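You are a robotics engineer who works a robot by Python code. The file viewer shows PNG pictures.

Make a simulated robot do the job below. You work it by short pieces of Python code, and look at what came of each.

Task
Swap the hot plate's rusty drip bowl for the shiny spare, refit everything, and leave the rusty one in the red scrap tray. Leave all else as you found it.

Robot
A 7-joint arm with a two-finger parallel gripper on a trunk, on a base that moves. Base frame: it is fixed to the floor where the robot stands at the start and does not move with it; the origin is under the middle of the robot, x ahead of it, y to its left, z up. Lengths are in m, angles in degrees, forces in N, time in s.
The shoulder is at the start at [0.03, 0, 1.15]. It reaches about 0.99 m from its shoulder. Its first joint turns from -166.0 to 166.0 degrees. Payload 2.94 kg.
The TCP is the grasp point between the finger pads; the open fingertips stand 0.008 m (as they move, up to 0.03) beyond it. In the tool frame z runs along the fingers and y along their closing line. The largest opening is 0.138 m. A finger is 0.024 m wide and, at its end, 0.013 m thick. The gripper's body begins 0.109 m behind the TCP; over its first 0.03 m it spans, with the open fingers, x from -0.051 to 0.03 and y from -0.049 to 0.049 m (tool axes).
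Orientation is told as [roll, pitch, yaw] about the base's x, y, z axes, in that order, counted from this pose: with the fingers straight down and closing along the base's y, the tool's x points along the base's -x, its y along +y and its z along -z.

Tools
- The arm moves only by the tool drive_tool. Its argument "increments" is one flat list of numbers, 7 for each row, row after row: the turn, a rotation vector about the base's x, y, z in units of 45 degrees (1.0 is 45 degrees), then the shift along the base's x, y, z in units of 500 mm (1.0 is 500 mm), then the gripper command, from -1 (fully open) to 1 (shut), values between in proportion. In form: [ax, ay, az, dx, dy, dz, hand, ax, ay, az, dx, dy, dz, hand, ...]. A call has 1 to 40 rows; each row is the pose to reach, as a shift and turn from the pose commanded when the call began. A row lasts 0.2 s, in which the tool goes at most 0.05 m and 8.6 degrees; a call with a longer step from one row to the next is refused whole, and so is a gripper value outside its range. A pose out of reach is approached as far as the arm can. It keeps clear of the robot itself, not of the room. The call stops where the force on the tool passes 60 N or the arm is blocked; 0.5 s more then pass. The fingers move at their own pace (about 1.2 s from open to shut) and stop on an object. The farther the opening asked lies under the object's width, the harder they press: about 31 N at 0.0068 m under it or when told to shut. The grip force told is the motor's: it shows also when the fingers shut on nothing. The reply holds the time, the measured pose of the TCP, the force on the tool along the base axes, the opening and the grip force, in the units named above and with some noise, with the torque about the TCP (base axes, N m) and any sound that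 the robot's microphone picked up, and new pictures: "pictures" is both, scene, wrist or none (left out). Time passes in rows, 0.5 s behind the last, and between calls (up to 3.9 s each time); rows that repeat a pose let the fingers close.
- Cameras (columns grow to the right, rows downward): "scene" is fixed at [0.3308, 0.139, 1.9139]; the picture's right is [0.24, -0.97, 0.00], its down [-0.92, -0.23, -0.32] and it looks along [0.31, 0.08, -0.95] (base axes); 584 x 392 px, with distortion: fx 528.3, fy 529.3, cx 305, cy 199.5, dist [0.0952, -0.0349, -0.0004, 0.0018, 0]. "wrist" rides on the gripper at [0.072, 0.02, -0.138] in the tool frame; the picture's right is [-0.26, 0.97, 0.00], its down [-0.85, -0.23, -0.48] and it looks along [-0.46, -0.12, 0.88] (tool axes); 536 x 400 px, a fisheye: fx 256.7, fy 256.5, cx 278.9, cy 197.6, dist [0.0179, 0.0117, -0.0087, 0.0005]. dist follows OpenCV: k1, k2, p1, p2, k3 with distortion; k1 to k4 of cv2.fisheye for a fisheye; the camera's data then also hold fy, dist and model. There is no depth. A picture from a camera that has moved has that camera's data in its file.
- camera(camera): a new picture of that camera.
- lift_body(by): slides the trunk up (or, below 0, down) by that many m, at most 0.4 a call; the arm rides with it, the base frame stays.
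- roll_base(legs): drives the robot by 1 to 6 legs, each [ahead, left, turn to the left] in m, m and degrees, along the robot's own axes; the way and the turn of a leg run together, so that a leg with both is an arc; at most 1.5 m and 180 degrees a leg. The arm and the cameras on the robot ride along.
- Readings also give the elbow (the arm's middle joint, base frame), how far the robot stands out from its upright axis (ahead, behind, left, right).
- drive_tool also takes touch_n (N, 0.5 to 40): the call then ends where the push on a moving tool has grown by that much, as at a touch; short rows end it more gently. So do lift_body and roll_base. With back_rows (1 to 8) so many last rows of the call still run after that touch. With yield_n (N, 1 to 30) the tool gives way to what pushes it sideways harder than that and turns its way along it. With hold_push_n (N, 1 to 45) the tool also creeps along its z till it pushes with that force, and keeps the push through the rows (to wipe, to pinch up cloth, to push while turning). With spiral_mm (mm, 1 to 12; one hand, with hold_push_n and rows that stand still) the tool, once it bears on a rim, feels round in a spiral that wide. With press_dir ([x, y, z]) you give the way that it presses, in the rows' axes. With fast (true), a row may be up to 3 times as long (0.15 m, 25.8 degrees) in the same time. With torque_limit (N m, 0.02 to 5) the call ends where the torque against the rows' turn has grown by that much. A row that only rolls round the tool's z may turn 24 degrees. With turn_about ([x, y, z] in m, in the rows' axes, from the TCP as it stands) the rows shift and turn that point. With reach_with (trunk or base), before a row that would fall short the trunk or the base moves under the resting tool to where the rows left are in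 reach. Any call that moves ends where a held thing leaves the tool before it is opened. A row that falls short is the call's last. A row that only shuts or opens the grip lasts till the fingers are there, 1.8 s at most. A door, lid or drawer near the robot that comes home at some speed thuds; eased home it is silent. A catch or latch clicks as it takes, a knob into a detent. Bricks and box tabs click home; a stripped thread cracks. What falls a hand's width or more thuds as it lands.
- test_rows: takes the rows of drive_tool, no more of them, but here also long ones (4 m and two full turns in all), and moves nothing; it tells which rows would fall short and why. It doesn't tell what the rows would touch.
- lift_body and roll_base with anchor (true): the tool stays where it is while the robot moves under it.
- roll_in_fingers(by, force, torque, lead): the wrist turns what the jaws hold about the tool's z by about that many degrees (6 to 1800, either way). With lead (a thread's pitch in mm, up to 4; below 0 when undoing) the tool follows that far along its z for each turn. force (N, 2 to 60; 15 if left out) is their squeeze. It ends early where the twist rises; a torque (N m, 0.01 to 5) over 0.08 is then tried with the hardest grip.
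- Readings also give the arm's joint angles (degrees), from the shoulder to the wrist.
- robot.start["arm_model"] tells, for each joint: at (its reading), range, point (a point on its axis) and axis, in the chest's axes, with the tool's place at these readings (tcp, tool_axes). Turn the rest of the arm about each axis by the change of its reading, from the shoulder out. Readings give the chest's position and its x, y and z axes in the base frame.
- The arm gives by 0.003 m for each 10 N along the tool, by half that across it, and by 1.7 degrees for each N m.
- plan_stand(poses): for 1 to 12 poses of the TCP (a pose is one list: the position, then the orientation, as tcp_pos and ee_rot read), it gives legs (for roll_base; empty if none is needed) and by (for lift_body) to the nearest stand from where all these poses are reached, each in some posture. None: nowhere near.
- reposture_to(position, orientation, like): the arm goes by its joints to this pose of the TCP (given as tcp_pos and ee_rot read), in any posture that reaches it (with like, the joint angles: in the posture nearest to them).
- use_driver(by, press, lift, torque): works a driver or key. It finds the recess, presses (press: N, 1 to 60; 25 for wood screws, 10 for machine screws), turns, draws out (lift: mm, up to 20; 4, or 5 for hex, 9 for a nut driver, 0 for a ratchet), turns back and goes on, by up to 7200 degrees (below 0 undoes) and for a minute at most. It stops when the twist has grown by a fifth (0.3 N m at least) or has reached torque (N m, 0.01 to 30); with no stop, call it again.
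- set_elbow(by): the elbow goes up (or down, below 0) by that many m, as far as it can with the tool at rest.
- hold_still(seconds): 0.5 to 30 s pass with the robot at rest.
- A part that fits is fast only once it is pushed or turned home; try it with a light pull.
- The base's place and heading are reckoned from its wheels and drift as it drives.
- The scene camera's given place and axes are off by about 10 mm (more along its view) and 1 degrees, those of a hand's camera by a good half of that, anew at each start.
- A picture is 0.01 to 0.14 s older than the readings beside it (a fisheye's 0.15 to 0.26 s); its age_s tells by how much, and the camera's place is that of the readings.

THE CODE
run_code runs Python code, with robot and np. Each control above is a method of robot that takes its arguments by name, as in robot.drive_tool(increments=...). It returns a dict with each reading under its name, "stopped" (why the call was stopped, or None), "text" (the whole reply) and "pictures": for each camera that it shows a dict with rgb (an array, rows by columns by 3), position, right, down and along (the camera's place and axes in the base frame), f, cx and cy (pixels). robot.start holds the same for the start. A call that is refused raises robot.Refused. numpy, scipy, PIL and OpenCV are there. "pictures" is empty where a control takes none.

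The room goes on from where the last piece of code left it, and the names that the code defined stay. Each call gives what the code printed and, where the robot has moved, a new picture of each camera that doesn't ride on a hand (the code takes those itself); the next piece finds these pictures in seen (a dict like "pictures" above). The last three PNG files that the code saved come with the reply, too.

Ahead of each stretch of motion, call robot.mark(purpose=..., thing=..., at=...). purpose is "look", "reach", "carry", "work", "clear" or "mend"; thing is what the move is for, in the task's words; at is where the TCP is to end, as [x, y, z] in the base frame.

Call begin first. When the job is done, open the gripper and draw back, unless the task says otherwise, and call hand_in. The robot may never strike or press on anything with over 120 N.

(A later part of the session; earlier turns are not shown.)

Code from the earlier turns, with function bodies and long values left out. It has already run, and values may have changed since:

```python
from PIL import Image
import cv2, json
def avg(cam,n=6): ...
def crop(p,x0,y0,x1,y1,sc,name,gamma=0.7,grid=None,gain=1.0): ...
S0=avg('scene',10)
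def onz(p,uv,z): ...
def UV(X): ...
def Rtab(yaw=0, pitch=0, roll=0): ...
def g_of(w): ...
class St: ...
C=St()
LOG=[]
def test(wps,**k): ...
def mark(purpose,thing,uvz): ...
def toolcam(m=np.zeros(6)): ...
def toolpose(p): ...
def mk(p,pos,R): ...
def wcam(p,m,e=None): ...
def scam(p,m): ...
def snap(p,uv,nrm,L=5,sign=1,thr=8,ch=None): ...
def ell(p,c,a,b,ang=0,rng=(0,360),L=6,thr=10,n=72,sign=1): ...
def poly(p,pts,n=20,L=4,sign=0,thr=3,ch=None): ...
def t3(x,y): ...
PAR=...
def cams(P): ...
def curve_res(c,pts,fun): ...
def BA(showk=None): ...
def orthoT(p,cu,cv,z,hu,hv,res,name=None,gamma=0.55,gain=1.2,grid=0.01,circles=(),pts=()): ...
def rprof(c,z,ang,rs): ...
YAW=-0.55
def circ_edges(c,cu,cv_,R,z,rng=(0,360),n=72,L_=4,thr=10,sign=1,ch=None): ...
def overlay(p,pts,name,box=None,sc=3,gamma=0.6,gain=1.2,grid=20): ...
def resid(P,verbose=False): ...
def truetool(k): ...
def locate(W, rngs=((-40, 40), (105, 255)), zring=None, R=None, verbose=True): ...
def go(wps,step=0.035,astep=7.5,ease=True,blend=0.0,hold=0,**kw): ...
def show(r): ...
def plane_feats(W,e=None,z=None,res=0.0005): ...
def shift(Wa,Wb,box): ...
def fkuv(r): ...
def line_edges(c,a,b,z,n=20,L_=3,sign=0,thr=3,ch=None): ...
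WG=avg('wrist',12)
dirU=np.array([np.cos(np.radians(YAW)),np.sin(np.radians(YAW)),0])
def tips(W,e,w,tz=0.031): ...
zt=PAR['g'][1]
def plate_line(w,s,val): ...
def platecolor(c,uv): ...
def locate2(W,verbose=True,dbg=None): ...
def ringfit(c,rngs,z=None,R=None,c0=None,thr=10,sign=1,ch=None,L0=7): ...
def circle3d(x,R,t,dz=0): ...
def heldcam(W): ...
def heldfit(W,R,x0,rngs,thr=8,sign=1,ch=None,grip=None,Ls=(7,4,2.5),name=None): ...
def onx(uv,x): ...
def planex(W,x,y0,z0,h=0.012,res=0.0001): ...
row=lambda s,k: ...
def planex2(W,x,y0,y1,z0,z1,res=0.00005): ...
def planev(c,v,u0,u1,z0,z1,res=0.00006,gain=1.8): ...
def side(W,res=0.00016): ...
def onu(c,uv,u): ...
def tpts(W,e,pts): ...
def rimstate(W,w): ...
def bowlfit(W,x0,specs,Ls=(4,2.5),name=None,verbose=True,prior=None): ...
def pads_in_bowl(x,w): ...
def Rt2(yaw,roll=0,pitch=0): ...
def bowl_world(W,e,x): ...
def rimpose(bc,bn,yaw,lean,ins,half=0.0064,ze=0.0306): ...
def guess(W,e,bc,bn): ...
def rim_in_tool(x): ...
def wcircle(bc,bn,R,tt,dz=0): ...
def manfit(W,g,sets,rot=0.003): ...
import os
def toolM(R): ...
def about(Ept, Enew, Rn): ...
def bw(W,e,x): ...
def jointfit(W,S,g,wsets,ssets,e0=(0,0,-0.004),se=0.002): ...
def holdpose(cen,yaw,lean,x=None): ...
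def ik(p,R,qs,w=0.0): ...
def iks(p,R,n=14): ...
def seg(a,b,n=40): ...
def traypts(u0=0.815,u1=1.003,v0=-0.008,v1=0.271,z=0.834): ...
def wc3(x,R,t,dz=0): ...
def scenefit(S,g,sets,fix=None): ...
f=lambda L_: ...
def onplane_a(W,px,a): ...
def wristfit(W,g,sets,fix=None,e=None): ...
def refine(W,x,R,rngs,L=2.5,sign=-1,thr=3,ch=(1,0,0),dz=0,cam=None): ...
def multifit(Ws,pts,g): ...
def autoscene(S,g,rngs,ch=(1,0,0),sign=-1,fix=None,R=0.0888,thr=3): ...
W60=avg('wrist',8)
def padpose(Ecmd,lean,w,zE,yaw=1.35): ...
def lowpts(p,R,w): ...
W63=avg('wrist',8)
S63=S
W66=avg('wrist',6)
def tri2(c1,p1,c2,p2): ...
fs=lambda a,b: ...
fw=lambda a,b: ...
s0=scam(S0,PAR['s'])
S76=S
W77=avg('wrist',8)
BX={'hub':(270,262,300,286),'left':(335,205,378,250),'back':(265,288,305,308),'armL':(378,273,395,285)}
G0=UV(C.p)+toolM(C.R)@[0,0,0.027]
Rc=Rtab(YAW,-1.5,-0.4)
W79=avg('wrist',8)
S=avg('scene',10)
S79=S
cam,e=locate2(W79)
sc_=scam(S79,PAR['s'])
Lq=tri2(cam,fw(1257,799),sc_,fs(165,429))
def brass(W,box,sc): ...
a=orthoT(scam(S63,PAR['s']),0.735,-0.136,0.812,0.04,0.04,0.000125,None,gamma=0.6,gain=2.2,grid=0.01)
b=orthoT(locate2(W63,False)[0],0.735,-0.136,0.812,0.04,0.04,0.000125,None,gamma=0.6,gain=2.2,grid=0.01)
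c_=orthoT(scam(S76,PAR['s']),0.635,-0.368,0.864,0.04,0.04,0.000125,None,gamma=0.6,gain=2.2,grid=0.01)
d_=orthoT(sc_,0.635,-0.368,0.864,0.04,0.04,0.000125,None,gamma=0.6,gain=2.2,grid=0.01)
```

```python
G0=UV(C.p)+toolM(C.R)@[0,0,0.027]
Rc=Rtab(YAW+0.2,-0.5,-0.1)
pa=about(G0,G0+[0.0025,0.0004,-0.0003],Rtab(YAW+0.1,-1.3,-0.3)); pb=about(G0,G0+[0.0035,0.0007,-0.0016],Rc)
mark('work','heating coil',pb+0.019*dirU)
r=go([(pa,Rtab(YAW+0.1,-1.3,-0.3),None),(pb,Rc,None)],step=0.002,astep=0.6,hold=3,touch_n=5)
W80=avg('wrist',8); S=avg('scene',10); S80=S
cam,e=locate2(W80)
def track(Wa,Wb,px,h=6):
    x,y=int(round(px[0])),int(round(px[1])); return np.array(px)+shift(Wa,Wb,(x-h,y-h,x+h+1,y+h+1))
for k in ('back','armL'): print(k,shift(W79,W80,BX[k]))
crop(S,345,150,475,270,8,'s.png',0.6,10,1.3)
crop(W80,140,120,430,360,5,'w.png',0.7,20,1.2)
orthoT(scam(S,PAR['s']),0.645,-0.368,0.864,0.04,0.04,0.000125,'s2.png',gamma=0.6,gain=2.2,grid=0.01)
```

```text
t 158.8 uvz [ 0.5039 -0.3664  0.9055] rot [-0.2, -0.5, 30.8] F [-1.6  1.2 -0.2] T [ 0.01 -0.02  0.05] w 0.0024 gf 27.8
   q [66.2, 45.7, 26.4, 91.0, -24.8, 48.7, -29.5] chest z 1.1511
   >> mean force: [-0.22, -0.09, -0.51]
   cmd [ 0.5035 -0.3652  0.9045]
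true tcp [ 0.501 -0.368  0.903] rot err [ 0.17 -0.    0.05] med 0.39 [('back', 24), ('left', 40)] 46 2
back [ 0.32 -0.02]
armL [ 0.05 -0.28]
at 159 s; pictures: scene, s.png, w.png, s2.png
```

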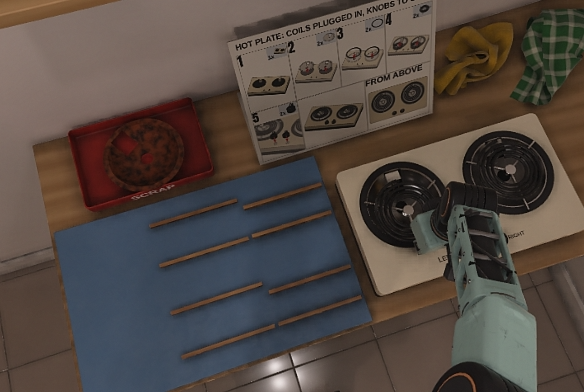

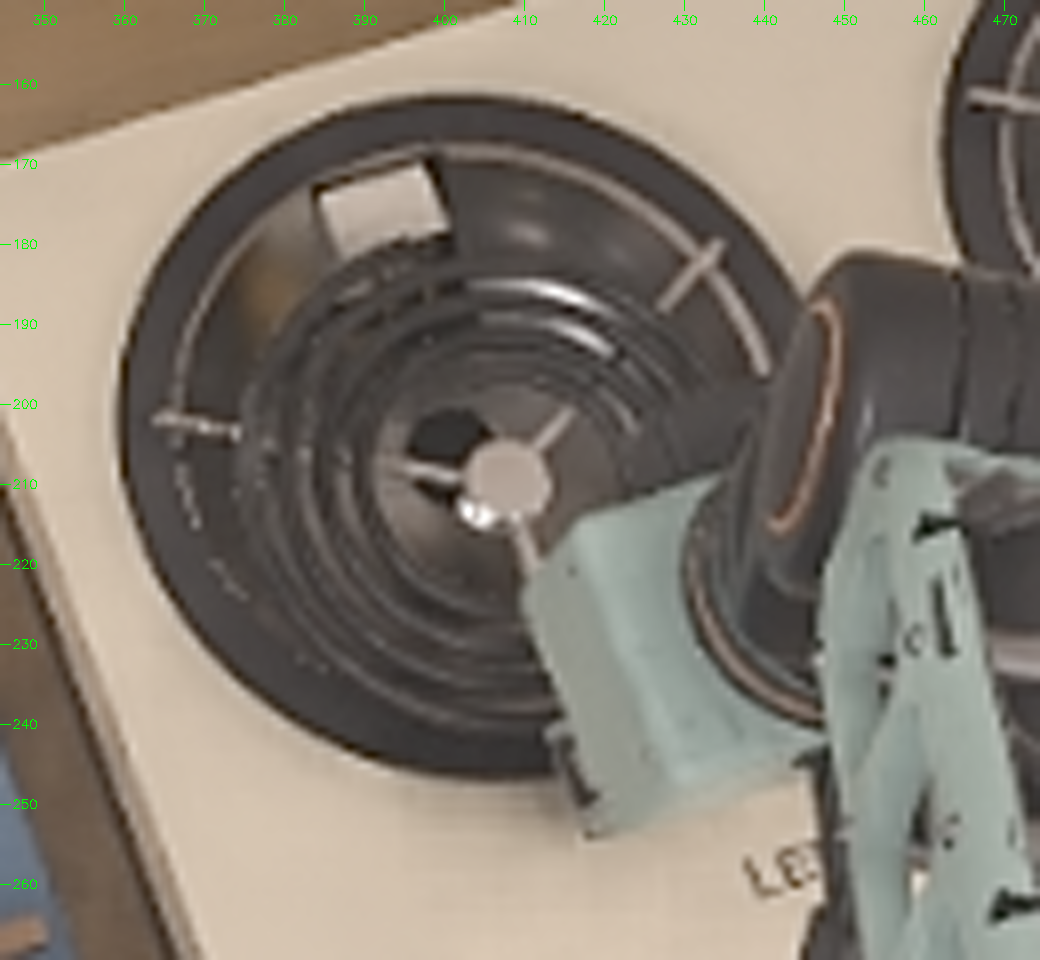

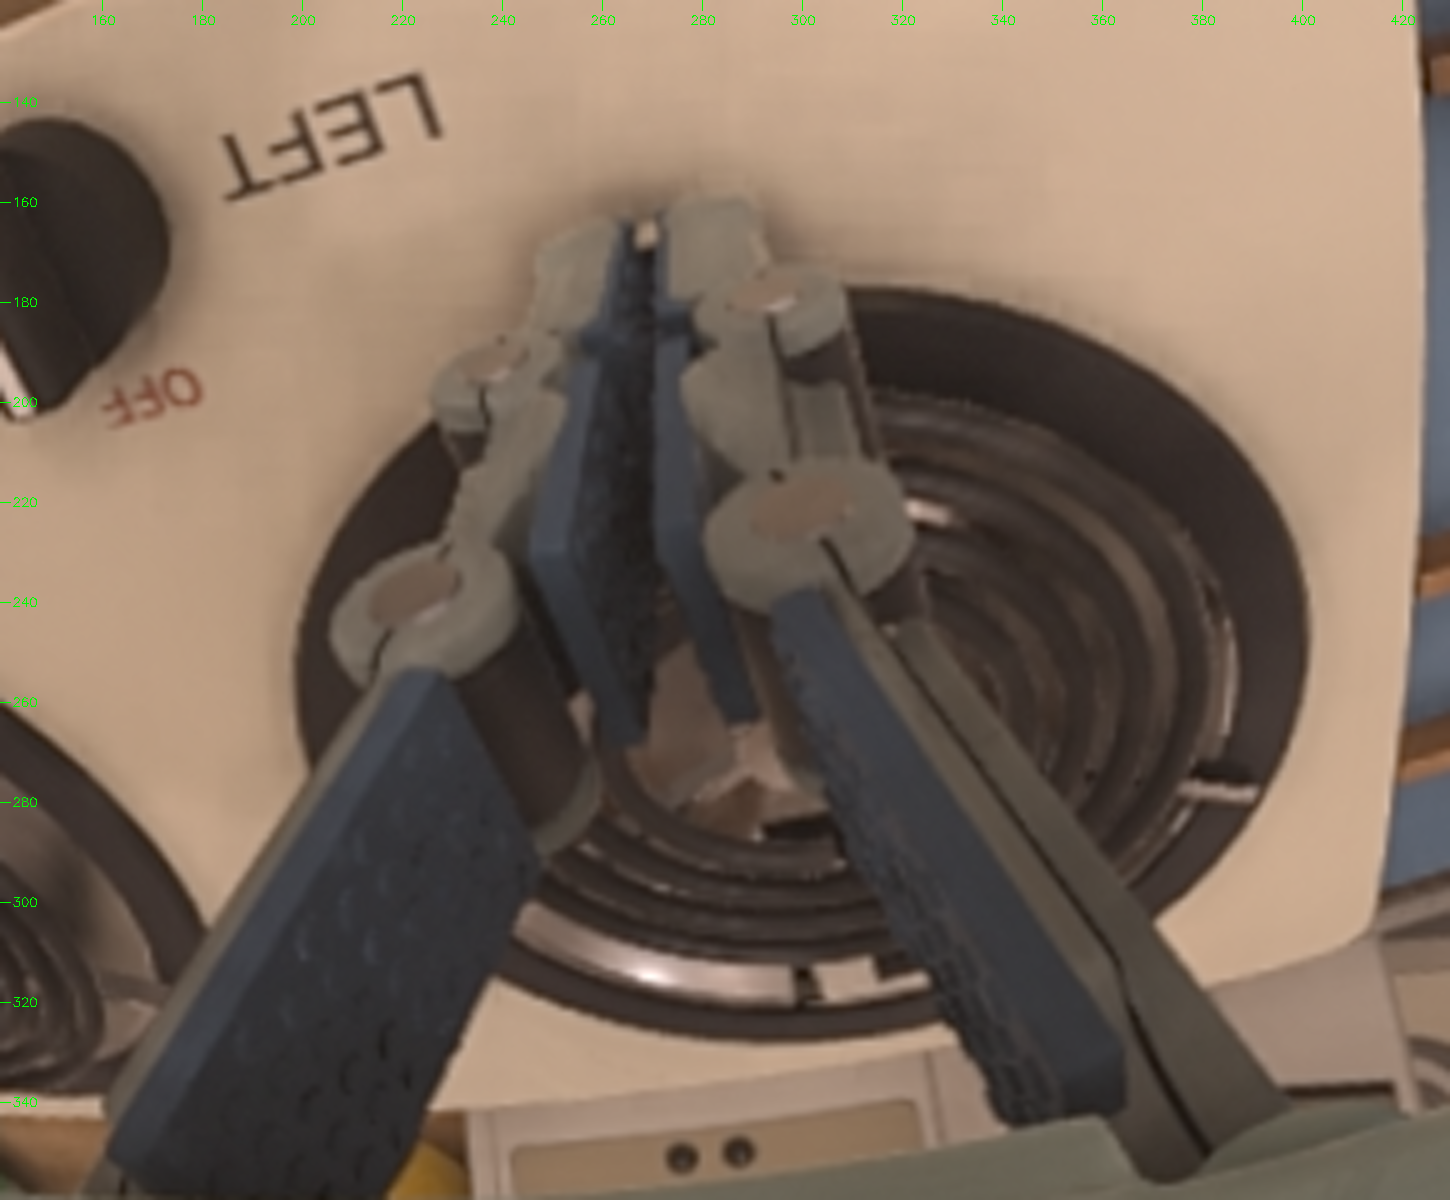

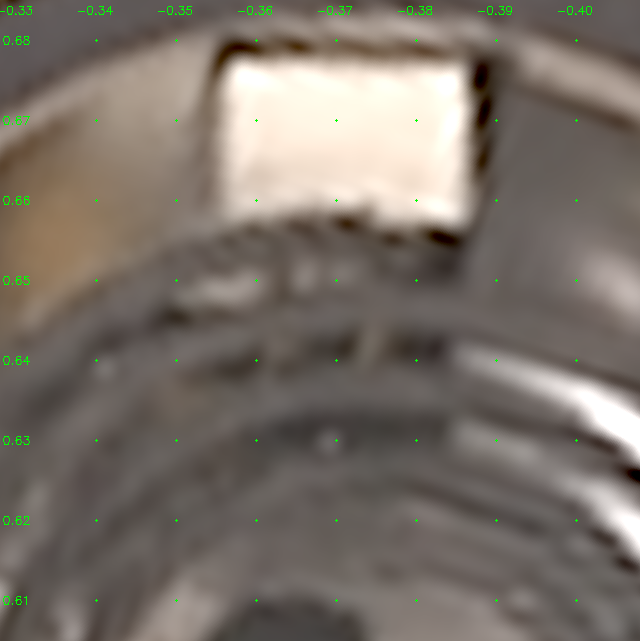

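```python
sc_=scam(S80,PAR['s'])
print('L',tri2(cam,fw(1258,798),sc_,fs(152,416)),'R',UV(onz(sc_,fs(722,243),0.878)),'hub',UV(onz(sc_,fs(509,479),0.8811)))
P80=UV(C.p)
r=go([(P80+0.0185*dirU+[0,0,-0.0003],None,None)],step=0.003,hold=3,touch_n=14)
W81=avg('wrist',8); S=avg('scene',10); S81=S
cam,e=locate2(W81)
for k in ('back','armL'): print(k,shift(W80,W81,BX[k]))
a=crop(S0,345,150,475,270,6,'a.png',0.6,10,1.3); b=crop(S,345,150,475,270,6,'b.png',0.6,10,1.3)
Image.fromarray(np.hstack([a,b])).save('s.png'); os.remove('a.png'); os.remove('b.png')
crop(W81,140,120,430,360,5,'w.png',0.7,20,1.2)
```

```text
L (array([ 0.6299, -0.2896,  0.8776]), array([ 0.3, -0.3]), array([ 0.1, -0.1])) R [ 0.6269 -0.4482  0.878 ] hub [ 0.5837 -0.37    0.8811]
t 161.2 uvz [ 0.5205 -0.3669  0.9035] rot [-0.1, -0.4, 30.9] F [-4.4  0.7  0.6] T [ 0.01 -0.04  0.05] w 0.0024 gf 28.5
   q [64.3, 47.2, 26.2, 87.9, -24.7, 50.3, -28.9] chest z 1.1511
   >> mean force: [-3.34, -1.28, 0.52]
   cmd [ 0.522  -0.3653  0.9042]
true tcp [ 0.518  -0.3681  0.9029] rot err [ 0.12 -0.08  0.02] med 0.41 [('back', 25), ('left', 40)] 51 2
back [-1.04  0.37]
armL [-6.8 -0.5]
at 161 s; pictures: scene, s.png, w.png
```

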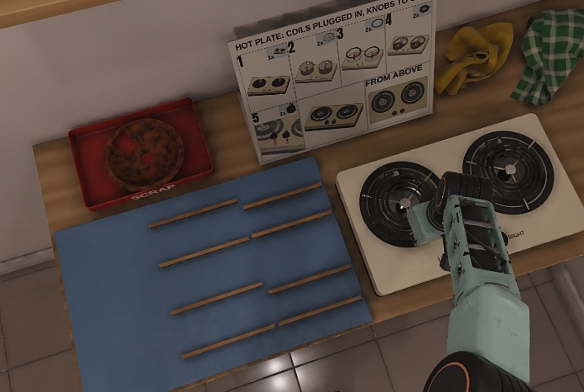

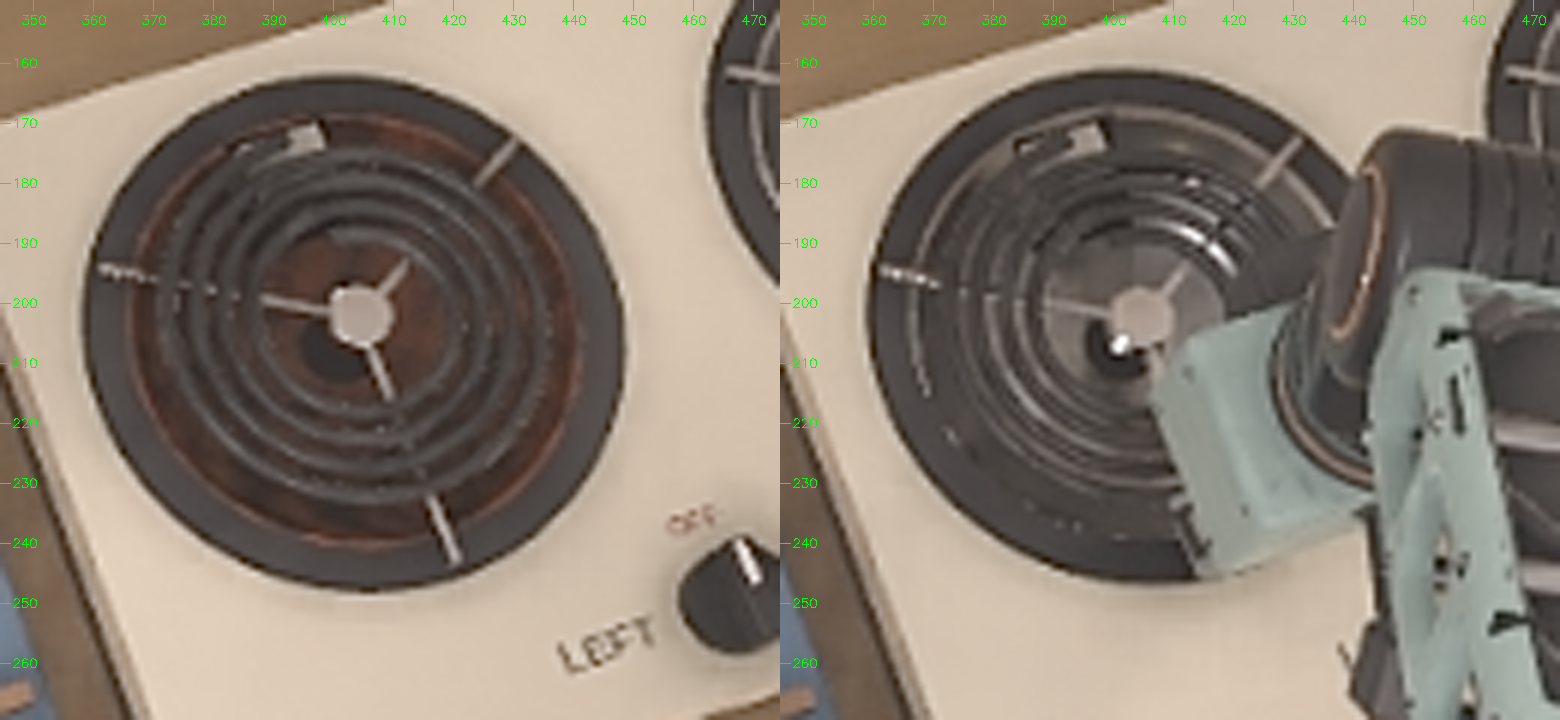

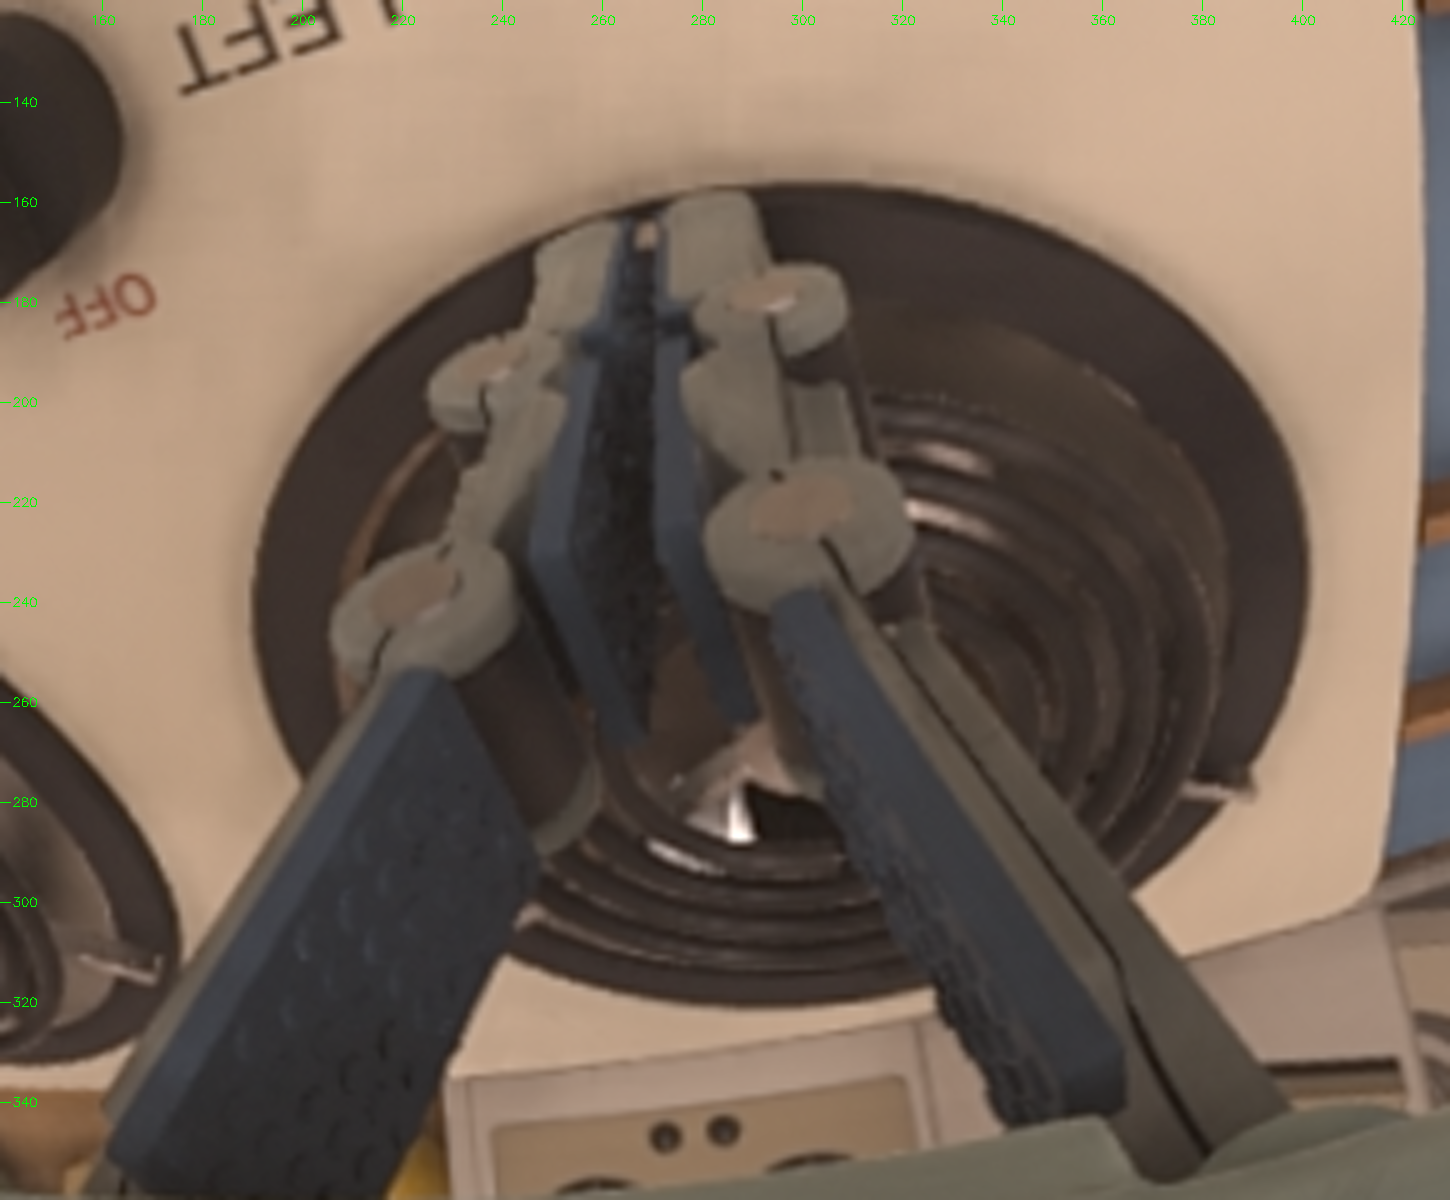

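```python
P81=UV(C.p)
r=go([(P81+0.004*dirU,None,None)],step=0.001,hold=3,touch_n=17)
W82=avg('wrist',8); S=avg('scene',10); S82=S
cam,e=locate2(W82)
SB={'armL':(357,190,372,200),'armR':(421,170,433,183),'end':(383,168,402,180),'plateL':(330,165,352,190),'Rburner':(480,140,540,170)}
for k,b in SB.items():
    try: print(k,shift(S0,S81,b),shift(S0,S82,b),shift(S81,S82,b))
    except Exception as ex: print(k,'fail')
for r_ in LOG:
    if 14<r_['time_s']<17: print(r_['text'][-400:])
```

```text
t 163.2 uvz [ 0.5213 -0.3662  0.9033] rot [0.0, -0.1, 30.8] F [-9.4  1.8  1.4] T [ 0.1  -0.05  0.05] w 0.0024 gf 28.3
   q [64.0, 47.6, 26.1, 87.3, -24.7, 50.8, -28.8] chest z 1.1509
   >> mean force: [-8.88, -3.37, 1.07]
   >> heard: snap
   cmd [ 0.526  -0.3654  0.9042]
true tcp [ 0.519  -0.3678  0.9024] rot err [ 0.07 -0.03  0.01] med 0.26 [('back', 25), ('front', 38), ('left', 40)] 50 2
armL [0.5  0.59] [0.51 0.46] [ 0.04 -0.11]
armR [ 1.34 -1.2 ] [ 1.06 -1.28] [-0.28 -0.06]
end [0.08 0.06] [-0.05 -0.11] [-0.12 -0.15]
plateL [-0.05  0.19] [-0.06  0.2 ] [ 0.01 -0.02]
Rburner [-0.01 -0.02] [-0.01 -0.03] [-0.01 -0.  ]
es: [72.5, 50.9, 38.8, 88.0, -36.4, 54.4, -22.0]
elbow: [0.3308, -0.0733, 1.3559]
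joints allow a turn about the tool's z of: [260.0, -170.0]
trunk travel left (down, up): [-0.371, 0.083]
robot x, y, heading: [0.0686, 0.0931, 31.4]
stands out: [0.461, 0.283, 0.283, 0.455]
chest position: [0.0685, 0.0907, 1.1505]
chest axes: [[0.8525, 0.5227, 0.0], [-0.5227, 0.8525, -0.0002], [-0.0001, 0.0002, 1.0]]
, 49.9, 38.7, 90.1, -36.3, 53.2, -22.3]
elbow: [0.3257, -0.0754, 1.3633]
joints allow a turn about the tool's z of: [260.0, -170.0]
trunk travel left (down, up): [-0.371, 0.083]
robot x, y, heading: [0.0687, 0.0931, 31.4]
stands out: [0.45, 0.283, 0.283, 0.455]
chest position: [0.0687, 0.0905, 1.1505]
chest axes: [[0.8526, 0.5226, -0.0002], [-0.5226, 0.8526, 0.0001], [0.0002, 0.0, 1.0]]
heard: pop
at 163 s; pictures: scene
```

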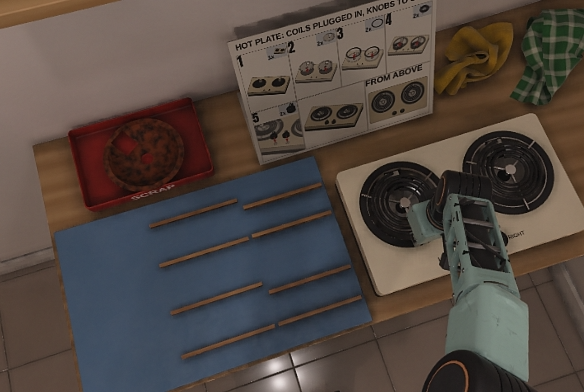

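```python
P82=UV(C.p)
mark('work','heating coil',P82-0.0066*dirU)
r=go([(P82-0.0066*dirU,None,None)],step=0.002,hold=4)
print(UV(r['mean force']))
W83=avg('wrist',8); S83=avg('scene',10)
cam,e=locate2(W83)
for k,b in SB.items(): print(k,shift(S82,S83,b))
print(ringfit(scam(S83,PAR['s']),[(-70,170)],z=zt+0.003,R=0.0945,L0=4),ringfit(scam(S0,PAR['s']),[(-70,170)],z=zt+0.003,R=0.0945,L0=4))
print(ringfit(cam,[(-50,10),(65,165),(200,260)],z=zt+0.003,R=0.0945),ringfit(locate2(WG,False)[0],[(-50,10),(65,165),(200,260)],z=zt+0.003,R=0.0945))
```

```text
t 165.1 uvz [ 0.5212 -0.3661  0.9032] rot [-0.3, -0.1, 30.8] F [ 3.  -1.2 -0.1] T [0.02 0.18 0.02] w 0.0024 gf 27.9
   q [64.0, 47.2, 26.0, 87.9, -24.8, 50.3, -28.7] chest z 1.1518
   >> mean force: [2.43, 0.15, -0.12]
   cmd [ 0.5194 -0.3653  0.9042]
[ 2.1503 -1.1418 -0.12  ]
true tcp [ 0.519  -0.3677  0.9023] rot err [ 0.11 -0.15 -0.12] med 0.25 [('back', 25), ('front', 38), ('left', 40)] 51 2
armL [-0.05  0.08]
armR [-0.12  0.15]
end [0.05 0.06]
plateL [ 0.07 -0.04]
Rburner [-0.02 -0.  ]
(array([ 0.602 , -0.3708,  0.0948]), 80, 0.16) (array([ 0.6003, -0.3682,  0.0949]), 80, 0.19)
(array([ 0.6024, -0.371 ,  0.0948]), 72, 0.24) (array([ 0.6007, -0.3686,  0.0949]), 72, 0.28)
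at 165 s; pictures: scene
```

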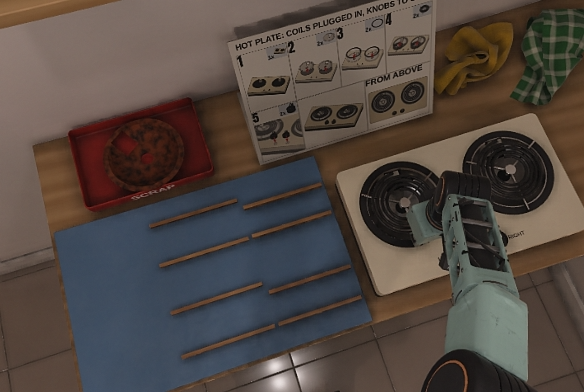

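```python
p0=UV(C.p)+0.0014*dirU
mark('clear','heating coil',p0+[0,0,0.04])
r=go([(p0,None,None)],step=0.002)
r=go([(p0+[0,0,0.0008],None,g_of(0.013))],hold=1)
r=go([(p0+[-0.001,0,0.02],None,None),(p0+[0.002,-0.002,0.04],Rtab(YAW),None)],step=0.018,hold=2)
W84=avg('wrist',10); S84=avg('scene',10)
cam,e=locate2(W84)
g0=np.array([0.602,-0.371,zt+0.003,0,0])
q=refine(None,g0,0.0945,[(-55,-5),(65,165),(200,260)],L=3,sign=1,thr=12,cam=cam)
x=wristfit(W84,g0,[(0.0945,0,q)],e=e)
for k,b in SB.items(): print(k,shift(S82,S84,b))
crop(W84,160,110,420,330,5,'w.png',0.7,20,1.2)
```

```text
t 165.5 uvz [ 0.5212 -0.3662  0.9033] rot [-0.3, -0.1, 30.8] F [ 1.4  0.2 -2.1] T [-0.02  0.    0.07] w 0.0024 gf 27.9
   q [64.0, 47.2, 26.0, 87.8, -24.7, 50.4, -28.7] chest z 1.1518
   cmd [ 0.5208 -0.3653  0.9042]
t 166.3 uvz [ 0.5212 -0.3659  0.9037] rot [-0.4, -0.6, 30.8] F [-1.9 -0.5 -0.1] T [0.01 0.   0.01] w 0.0127 gf 0.0
   q [64.3, 46.9, 26.1, 88.3, -24.6, 49.9, -28.8] chest z 1.1518
   cmd [ 0.5208 -0.3653  0.905 ]
t 167.6 uvz [ 0.5235 -0.3682  0.9435] rot [0.0, 0.2, 30.8] F [-0.1  0.3 -0.7] T [ 0.01  0.   -0.02] w 0.0127 gf 0.1
   q [64.3, 44.1, 27.0, 85.8, -22.8, 55.6, -30.1] chest z 1.1518
   >> mean force: [-0.28, 0.07, 0.18]
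   cmd [ 0.5228 -0.3673  0.9442]
true tcp [ 0.521  -0.3701  0.9446] rot err [ 0.04 -0.27 -0.03] med 0.2 [('back', 25), ('front', 40), ('left', 40)] 50 2
[0.  0.  0.  0.  0.1 0.1 0.1 0.1 0.1 0.  0.1 0.1 0.  0.1 0.1 0.1 0.  0.1 0.2 0.1 0.1 0.  0.2 0.3 0.1 0.2 0.1 0.1 0.  0.3 0.  0.1 0.1 0.1 0.1 0.1 0.1 0.3 0.1 0.1 0.2 0.  0.1 0.1 0.1 0.1 0.1 0.1 0.1
 0.2 0.1 0.  0.1]
[ 0.6021 -0.3712  0.869 ] [-0.1225 -0.3072]
armL [0.   0.01]
armR [-0.21  0.01]
end [0.06 0.07]
plateL [ 0.03 -0.  ]
Rburner [ 0.04 -0.01]
at 168 s; pictures: scene, w.png
```

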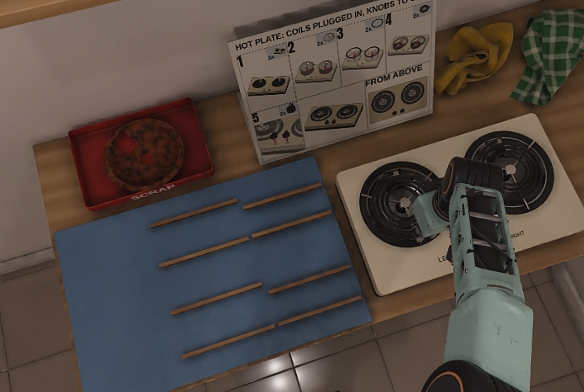

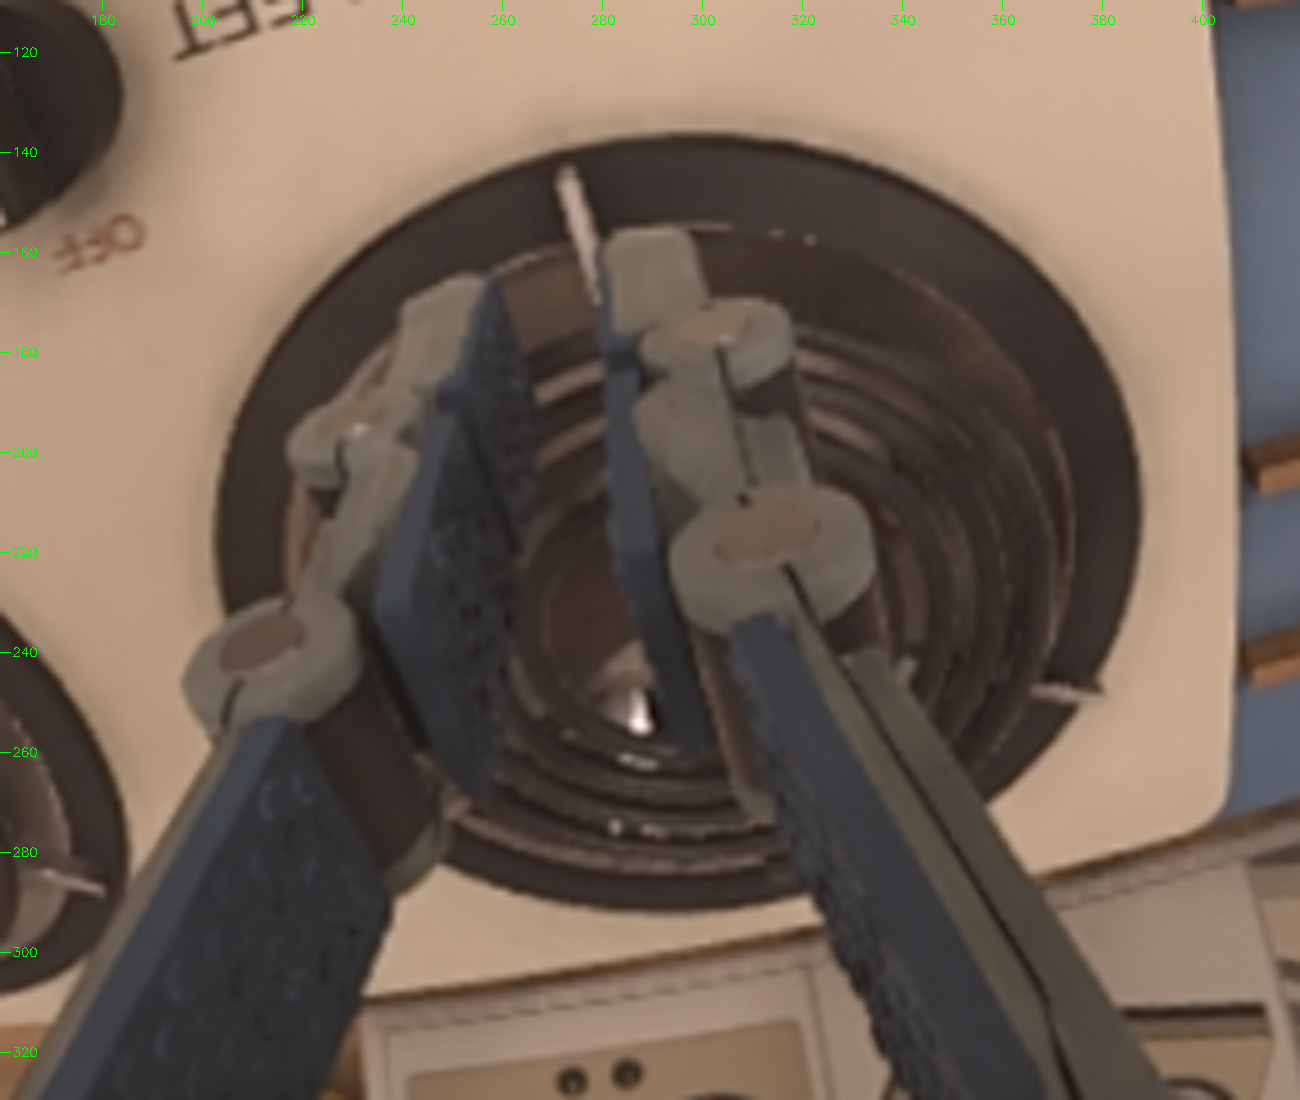

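```python
rc=np.array([0.6021,-0.3712,0]); ang=np.radians(-68); er=np.array([np.cos(ang),np.sin(ang),0])
Rn=Rt2(22,-12); offc=np.array([0.002,0.0022,0.001])
pn=rc+0.108*er+[0,0,0.9010]+offc
wps=[(pn+[-0.012,0.008,0.038],Rn,1.0),(pn+[0,0,0.02],None,None),(pn,None,None)]
test(wps,step=0.028)
mark('mend','trim ring',rc+0.0985*er+[0,0,0.8986])
r=go(wps,step=0.028,blend=0.012,hold=3)
W85=avg('wrist',10); S85=avg('scene',10)
cam,e=locate2(W85)
t,Rt=toolpose(W85); print('tip corners',UV(t+e[:3]+np.array([[a,0.0125,0.0296] for a in(-.012,0,.012)])@Rt.T))
crop(W85,160,90,460,330,4,'w.png',0.7,20,1.2)
```

```text
8 every row is in reach
t 169.9 uvz [ 0.6441 -0.4691  0.9021] rot [-11.9, 0.1, 53.1] F [ 0.1  0.3 -0.3] T [0.01 0.   0.01] w 0.0 gf 24.9
   q [54.2, 65.8, 26.9, 51.2, -34.9, 58.6, -49.7] chest z 1.1511
   >> mean force: [0.08, -0.17, -0.14]
   cmd [ 0.6446 -0.4691  0.902 ]
true tcp [ 0.6447 -0.4715  0.9006] rot err [-0.   -0.08 -0.05] med 0.33 [('back', 33), ('left', 11)] 46 0
tip corners [[ 0.6536 -0.4613  0.869 ]
 [ 0.6424 -0.4658  0.869 ]
 [ 0.6313 -0.4702  0.8691]]
at 170 s; pictures: scene, w.png
```

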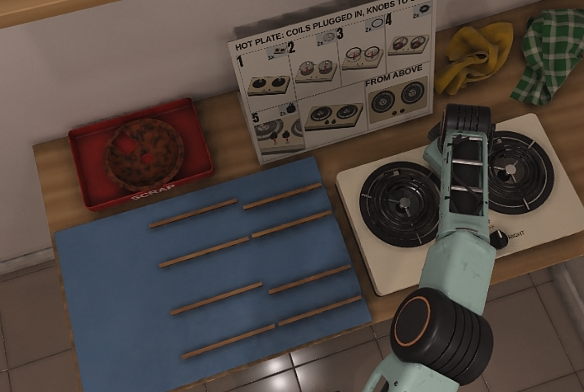

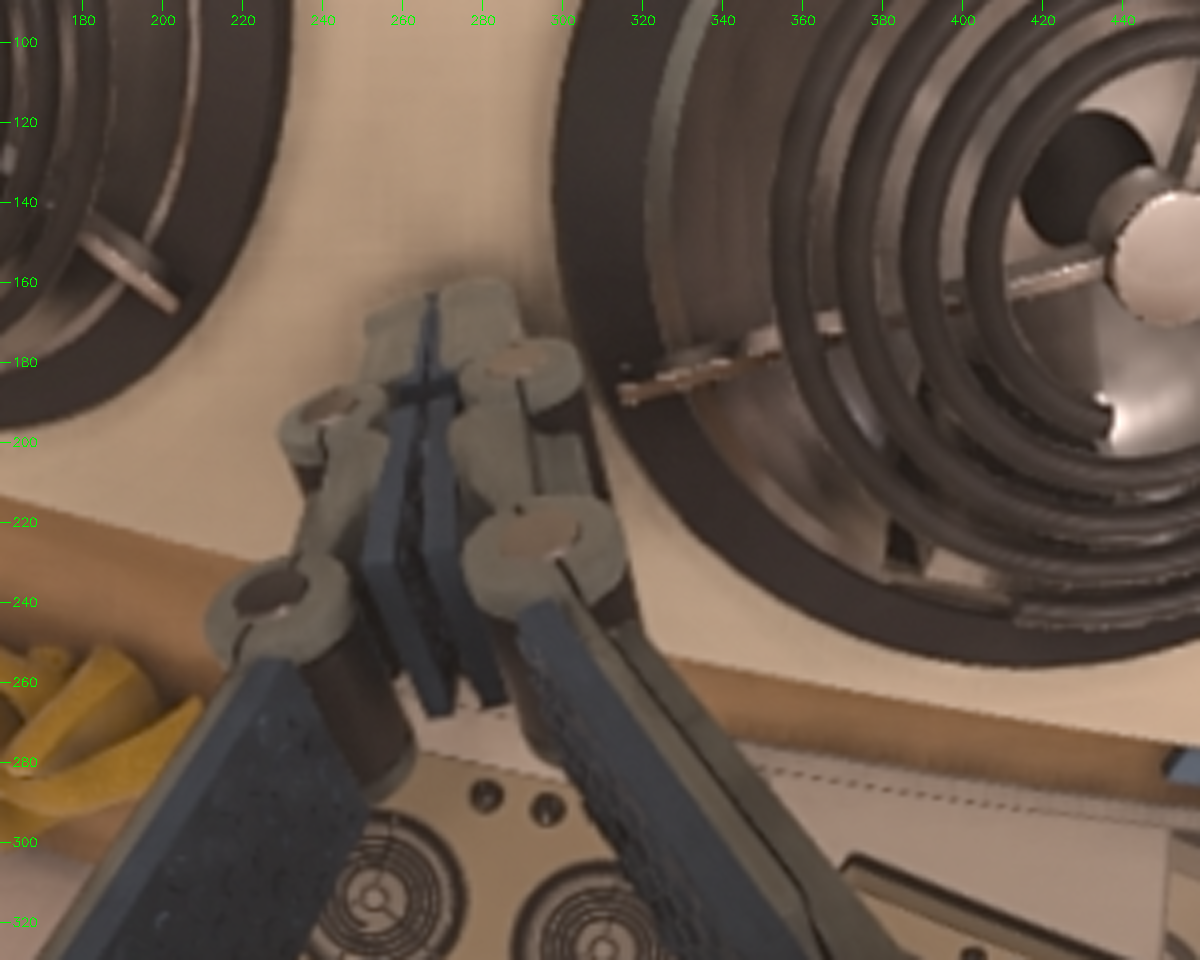

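```python
def ringnow(S,W=None):
    a=ringfit(scam(S,PAR['s']),[(-20,20),(70,170),(190,230)],z=zt+0.003,R=0.0945,L0=4)[0]; b=ringfit(scam(S0,PAR['s']),[(-20,20),(70,170),(190,230)],z=zt+0.003,R=0.0945,L0=4)[0]
    print('ring shift from start (mm)',((a-b)*1000).round(1))
ringnow(S85)
p0=UV(C.p); tang=np.array([er[1],-er[0],0])
r=go([(p0-0.003*er+0.002*tang+[0,0,-0.0018],None,None),(p0-0.0105*er+0.002*tang+[0,0,-0.0018],None,None)],step=0.003,hold=3,touch_n=7)
W86=avg('wrist',10); S86=avg('scene',10)
cam,e=locate2(W86); ringnow(S86)
t,Rt=toolpose(W86); print('tip',UV(t+e[:3]+np.array([0,0.0125,0.0296])@Rt.T))
print('coil end',shift(S85,S86,SB['end']),'hub',shift(S85,S86,(396,194,413,210)),shift(S0,S86,(398,196,411,208)))
crop(W86,160,90,460,330,4,'w.png',0.7,20,1.2)
```

```text
ring shift from start (mm) [ 1.8 -2.4 -0.2]
t 171.9 uvz [ 0.6387 -0.4621  0.8984] rot [-11.9, 0.1, 53.1] F [-0.3 -1.4 -0.6] T [-0.01 -0.    0.  ] w 0.0 gf 25.3
   q [54.8, 63.8, 26.6, 55.8, -35.0, 56.3, -48.1] chest z 1.1511
   >> mean force: [0.43, -0.17, 0.28]
   cmd [ 0.6388 -0.4601  0.9002]
true tcp [ 0.6383 -0.463   0.8985] rot err [ 0.12 -0.07 -0.02] med 0.28 [('back', 31), ('left', 13)] 48 0
ring shift from start (mm) [ 1.8 -2.5 -0.1]
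tip [ 0.636  -0.4574  0.8669]
coil end [0.04 0.06] hub [ 0.02 -0.01] [-0.53  0.25]
at 172 s; pictures: scene, w.png
```

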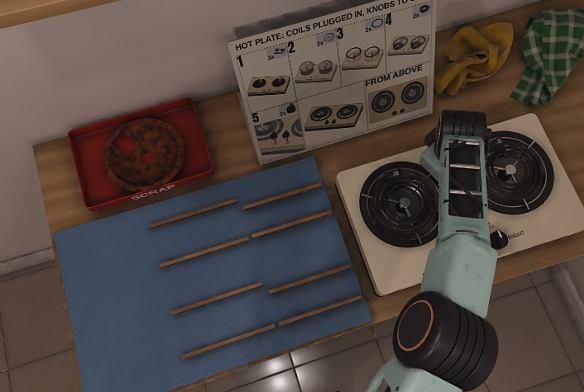

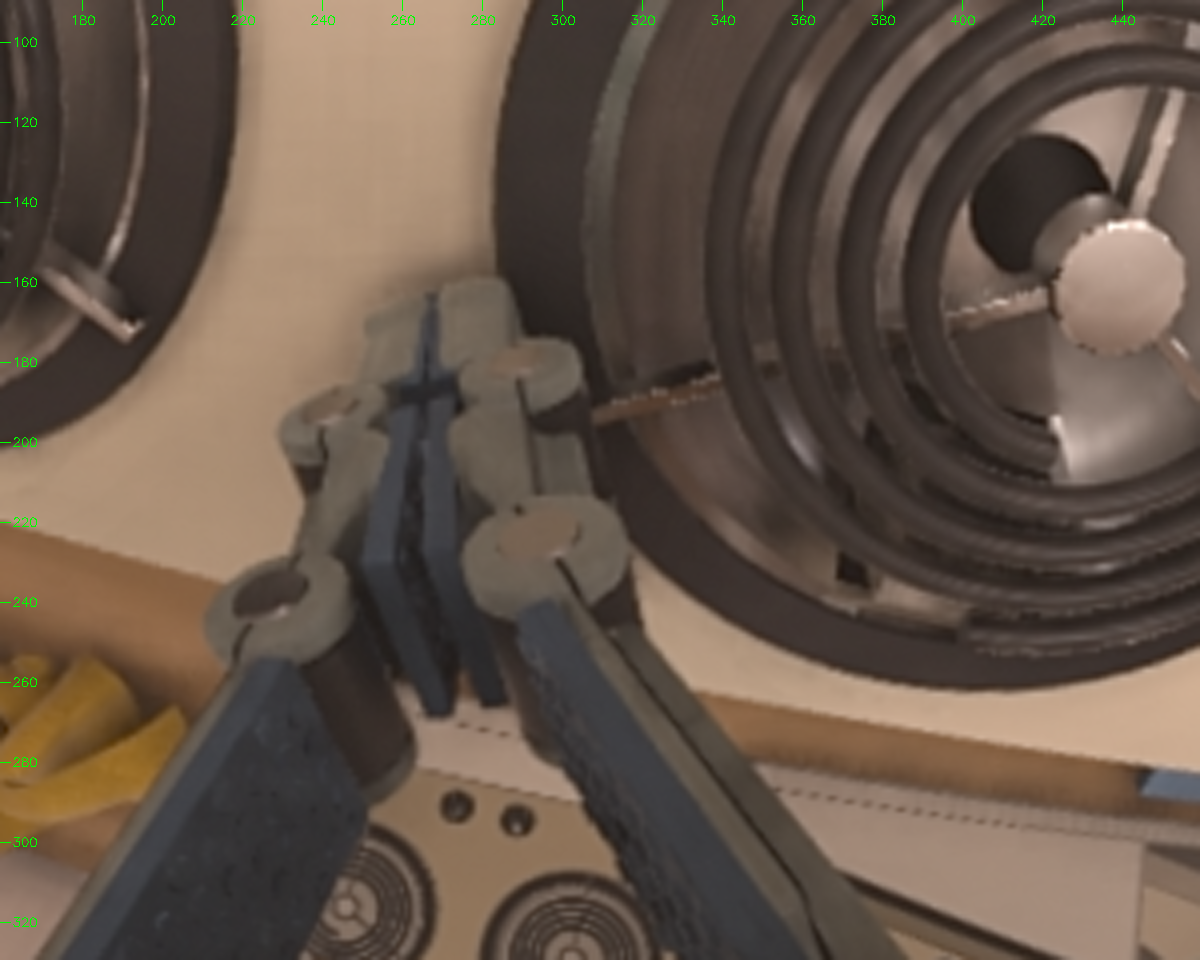

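```python
p0=UV(C.p)
r=go([(p0-0.003*er+[0,0,-0.0008],None,None)],step=0.0015,hold=3,touch_n=7)
W87=avg('wrist',10); S87=avg('scene',10)
cam,e=locate2(W87); ringnow(S87)
t,Rt=toolpose(W87); print('tip',UV(t+e[:3]+np.array([0,0.0125,0.0296])@Rt.T))
print('coil end',shift(S85,S87,SB['end']),'hub',shift(S85,S87,(396,194,413,210)))
crop(W87,160,90,460,330,4,'w.png',0.7,20,1.2)
```

```text
t 173.5 uvz [ 0.6378 -0.4587  0.8992] rot [-12.0, 0.1, 53.1] F [ 0.8 -1.7  3. ] T [-0.07 -0.   -0.01] w 0.0 gf 24.8
   q [54.9, 63.4, 26.5, 56.6, -35.0, 55.9, -47.9] chest z 1.1511
   >> mean force: [0.8, -0.25, 2.58]
   cmd [ 0.6376 -0.4574  0.8994]
true tcp [ 0.6377 -0.461   0.8989] rot err [ 0.13 -0.11 -0.04] med 0.21 [('back', 31), ('left', 14)] 48 0
ring shift from start (mm) [ 1.2 -1.2 -0. ]
tip [ 0.6354 -0.4553  0.8674]
coil end [0.05 0.07] hub [0.02 0.02]
at 174 s; pictures: scene, w.png
```

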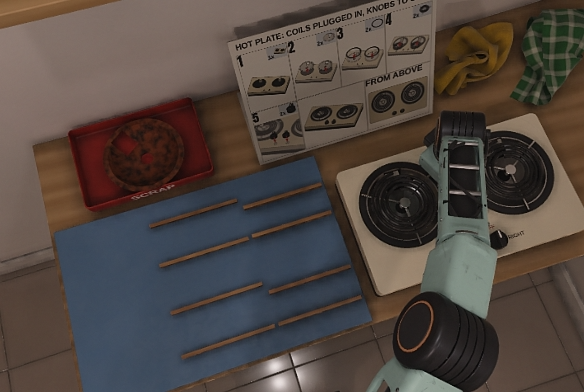

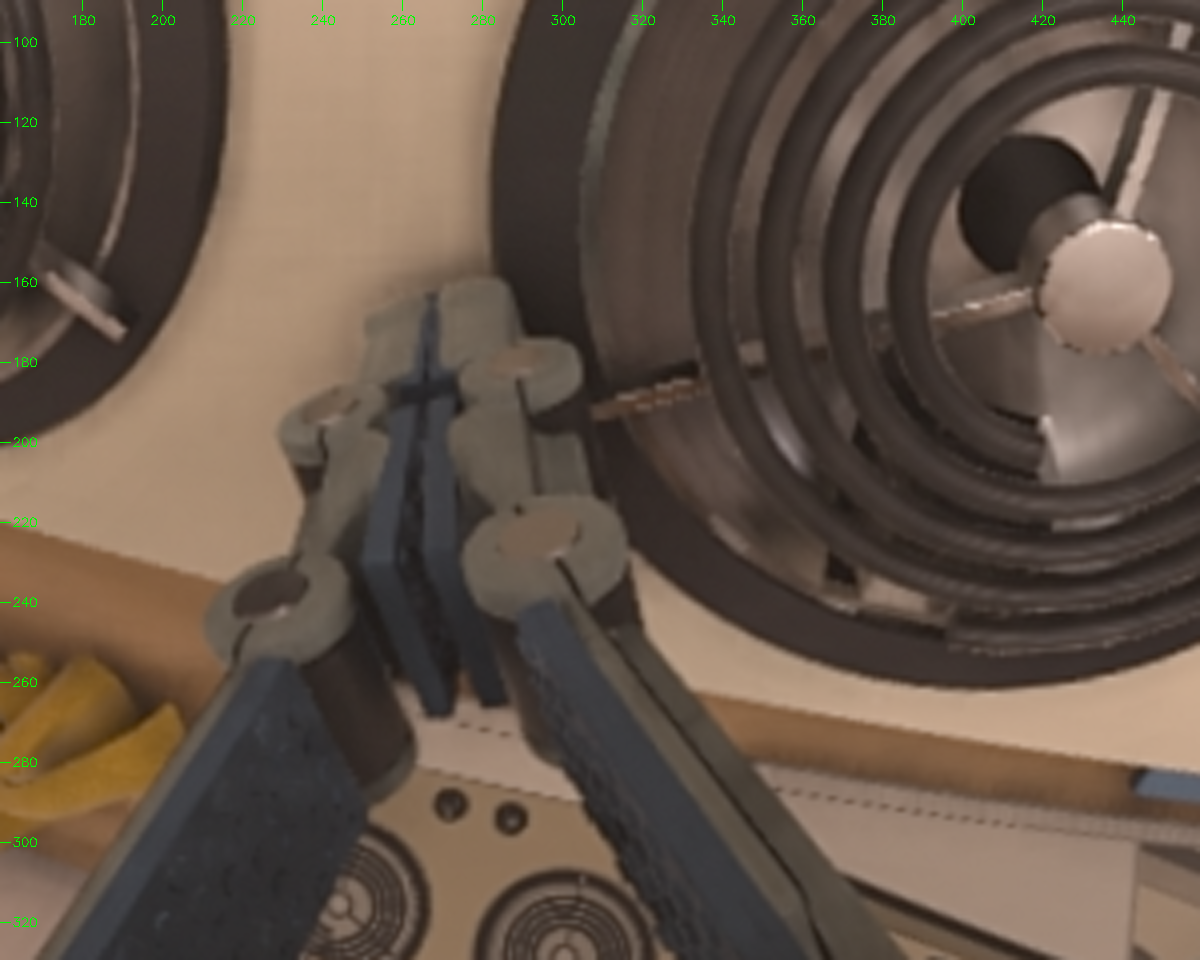

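```python
p0=UV(C.p)
r=go([(p0+[-0.0008,0.0011,0],None,None)],step=0.0015,hold=2,touch_n=6)
S88=avg('scene',10); ringnow(S88)
p0=UV(C.p); pend=np.array([0.52,-0.02,1.06])
wps=[(p0+0.006*er+[0,0,0.012],None,None),(p0+0.004*er+[0,0,0.05],None,1.0),(p0+[-0.03,0.06,0.12],Rt2(18,-9),0.3),(pend,Rtab(0),-1.0)]
test(wps)
mark('clear','hot plate',pend)
r=go(wps,step=0.035,blend=0.01,hold=2)
SF=avg('scene',12); WF=avg('wrist',8); ringnow(SF)
a=crop(S0,0,0,584,392,2,'s0.png',0.7,None,1.1); b=crop(SF,0,0,584,392,2,'s.png',0.7,None,1.1)
crop(WF,0,0,536,400,2,'w.png',0.7,None,1.1)
```

```text
t 174.3 uvz [ 0.6382 -0.4566  0.9005] rot [-12.0, 0.1, 53.1] F [-0.1 -0.5  3.9] T [ 0.    0.   -0.03] w 0.0 gf 24.5
   q [54.9, 63.1, 26.5, 57.2, -35.0, 55.7, -47.7] chest z 1.1511
   >> mean force: [0.6, -0.06, 3.34]
   cmd [ 0.6368 -0.4563  0.8994]
ring shift from start (mm) [ 0.9 -0.2 -0.1]
17 every row is in reach
t 178.3 uvz [ 0.5205 -0.0207  1.0594] rot [-0.2, -0.1, 31.4] F [-0.4 -1.2  0.3] T [0.   0.   0.01] w 0.138 gf 0.1
   q [45.5, 9.7, 39.9, 117.2, -7.9, 55.4, -1.4] chest z 1.1508
   >> mean force: [-0.25, 0.35, 0.16]
   cmd [ 0.52 -0.02  1.06]
ring shift from start (mm) [ 0.8 -0.4  0. ]
at 178 s; pictures: scene, s0.png, s.png, w.png
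```

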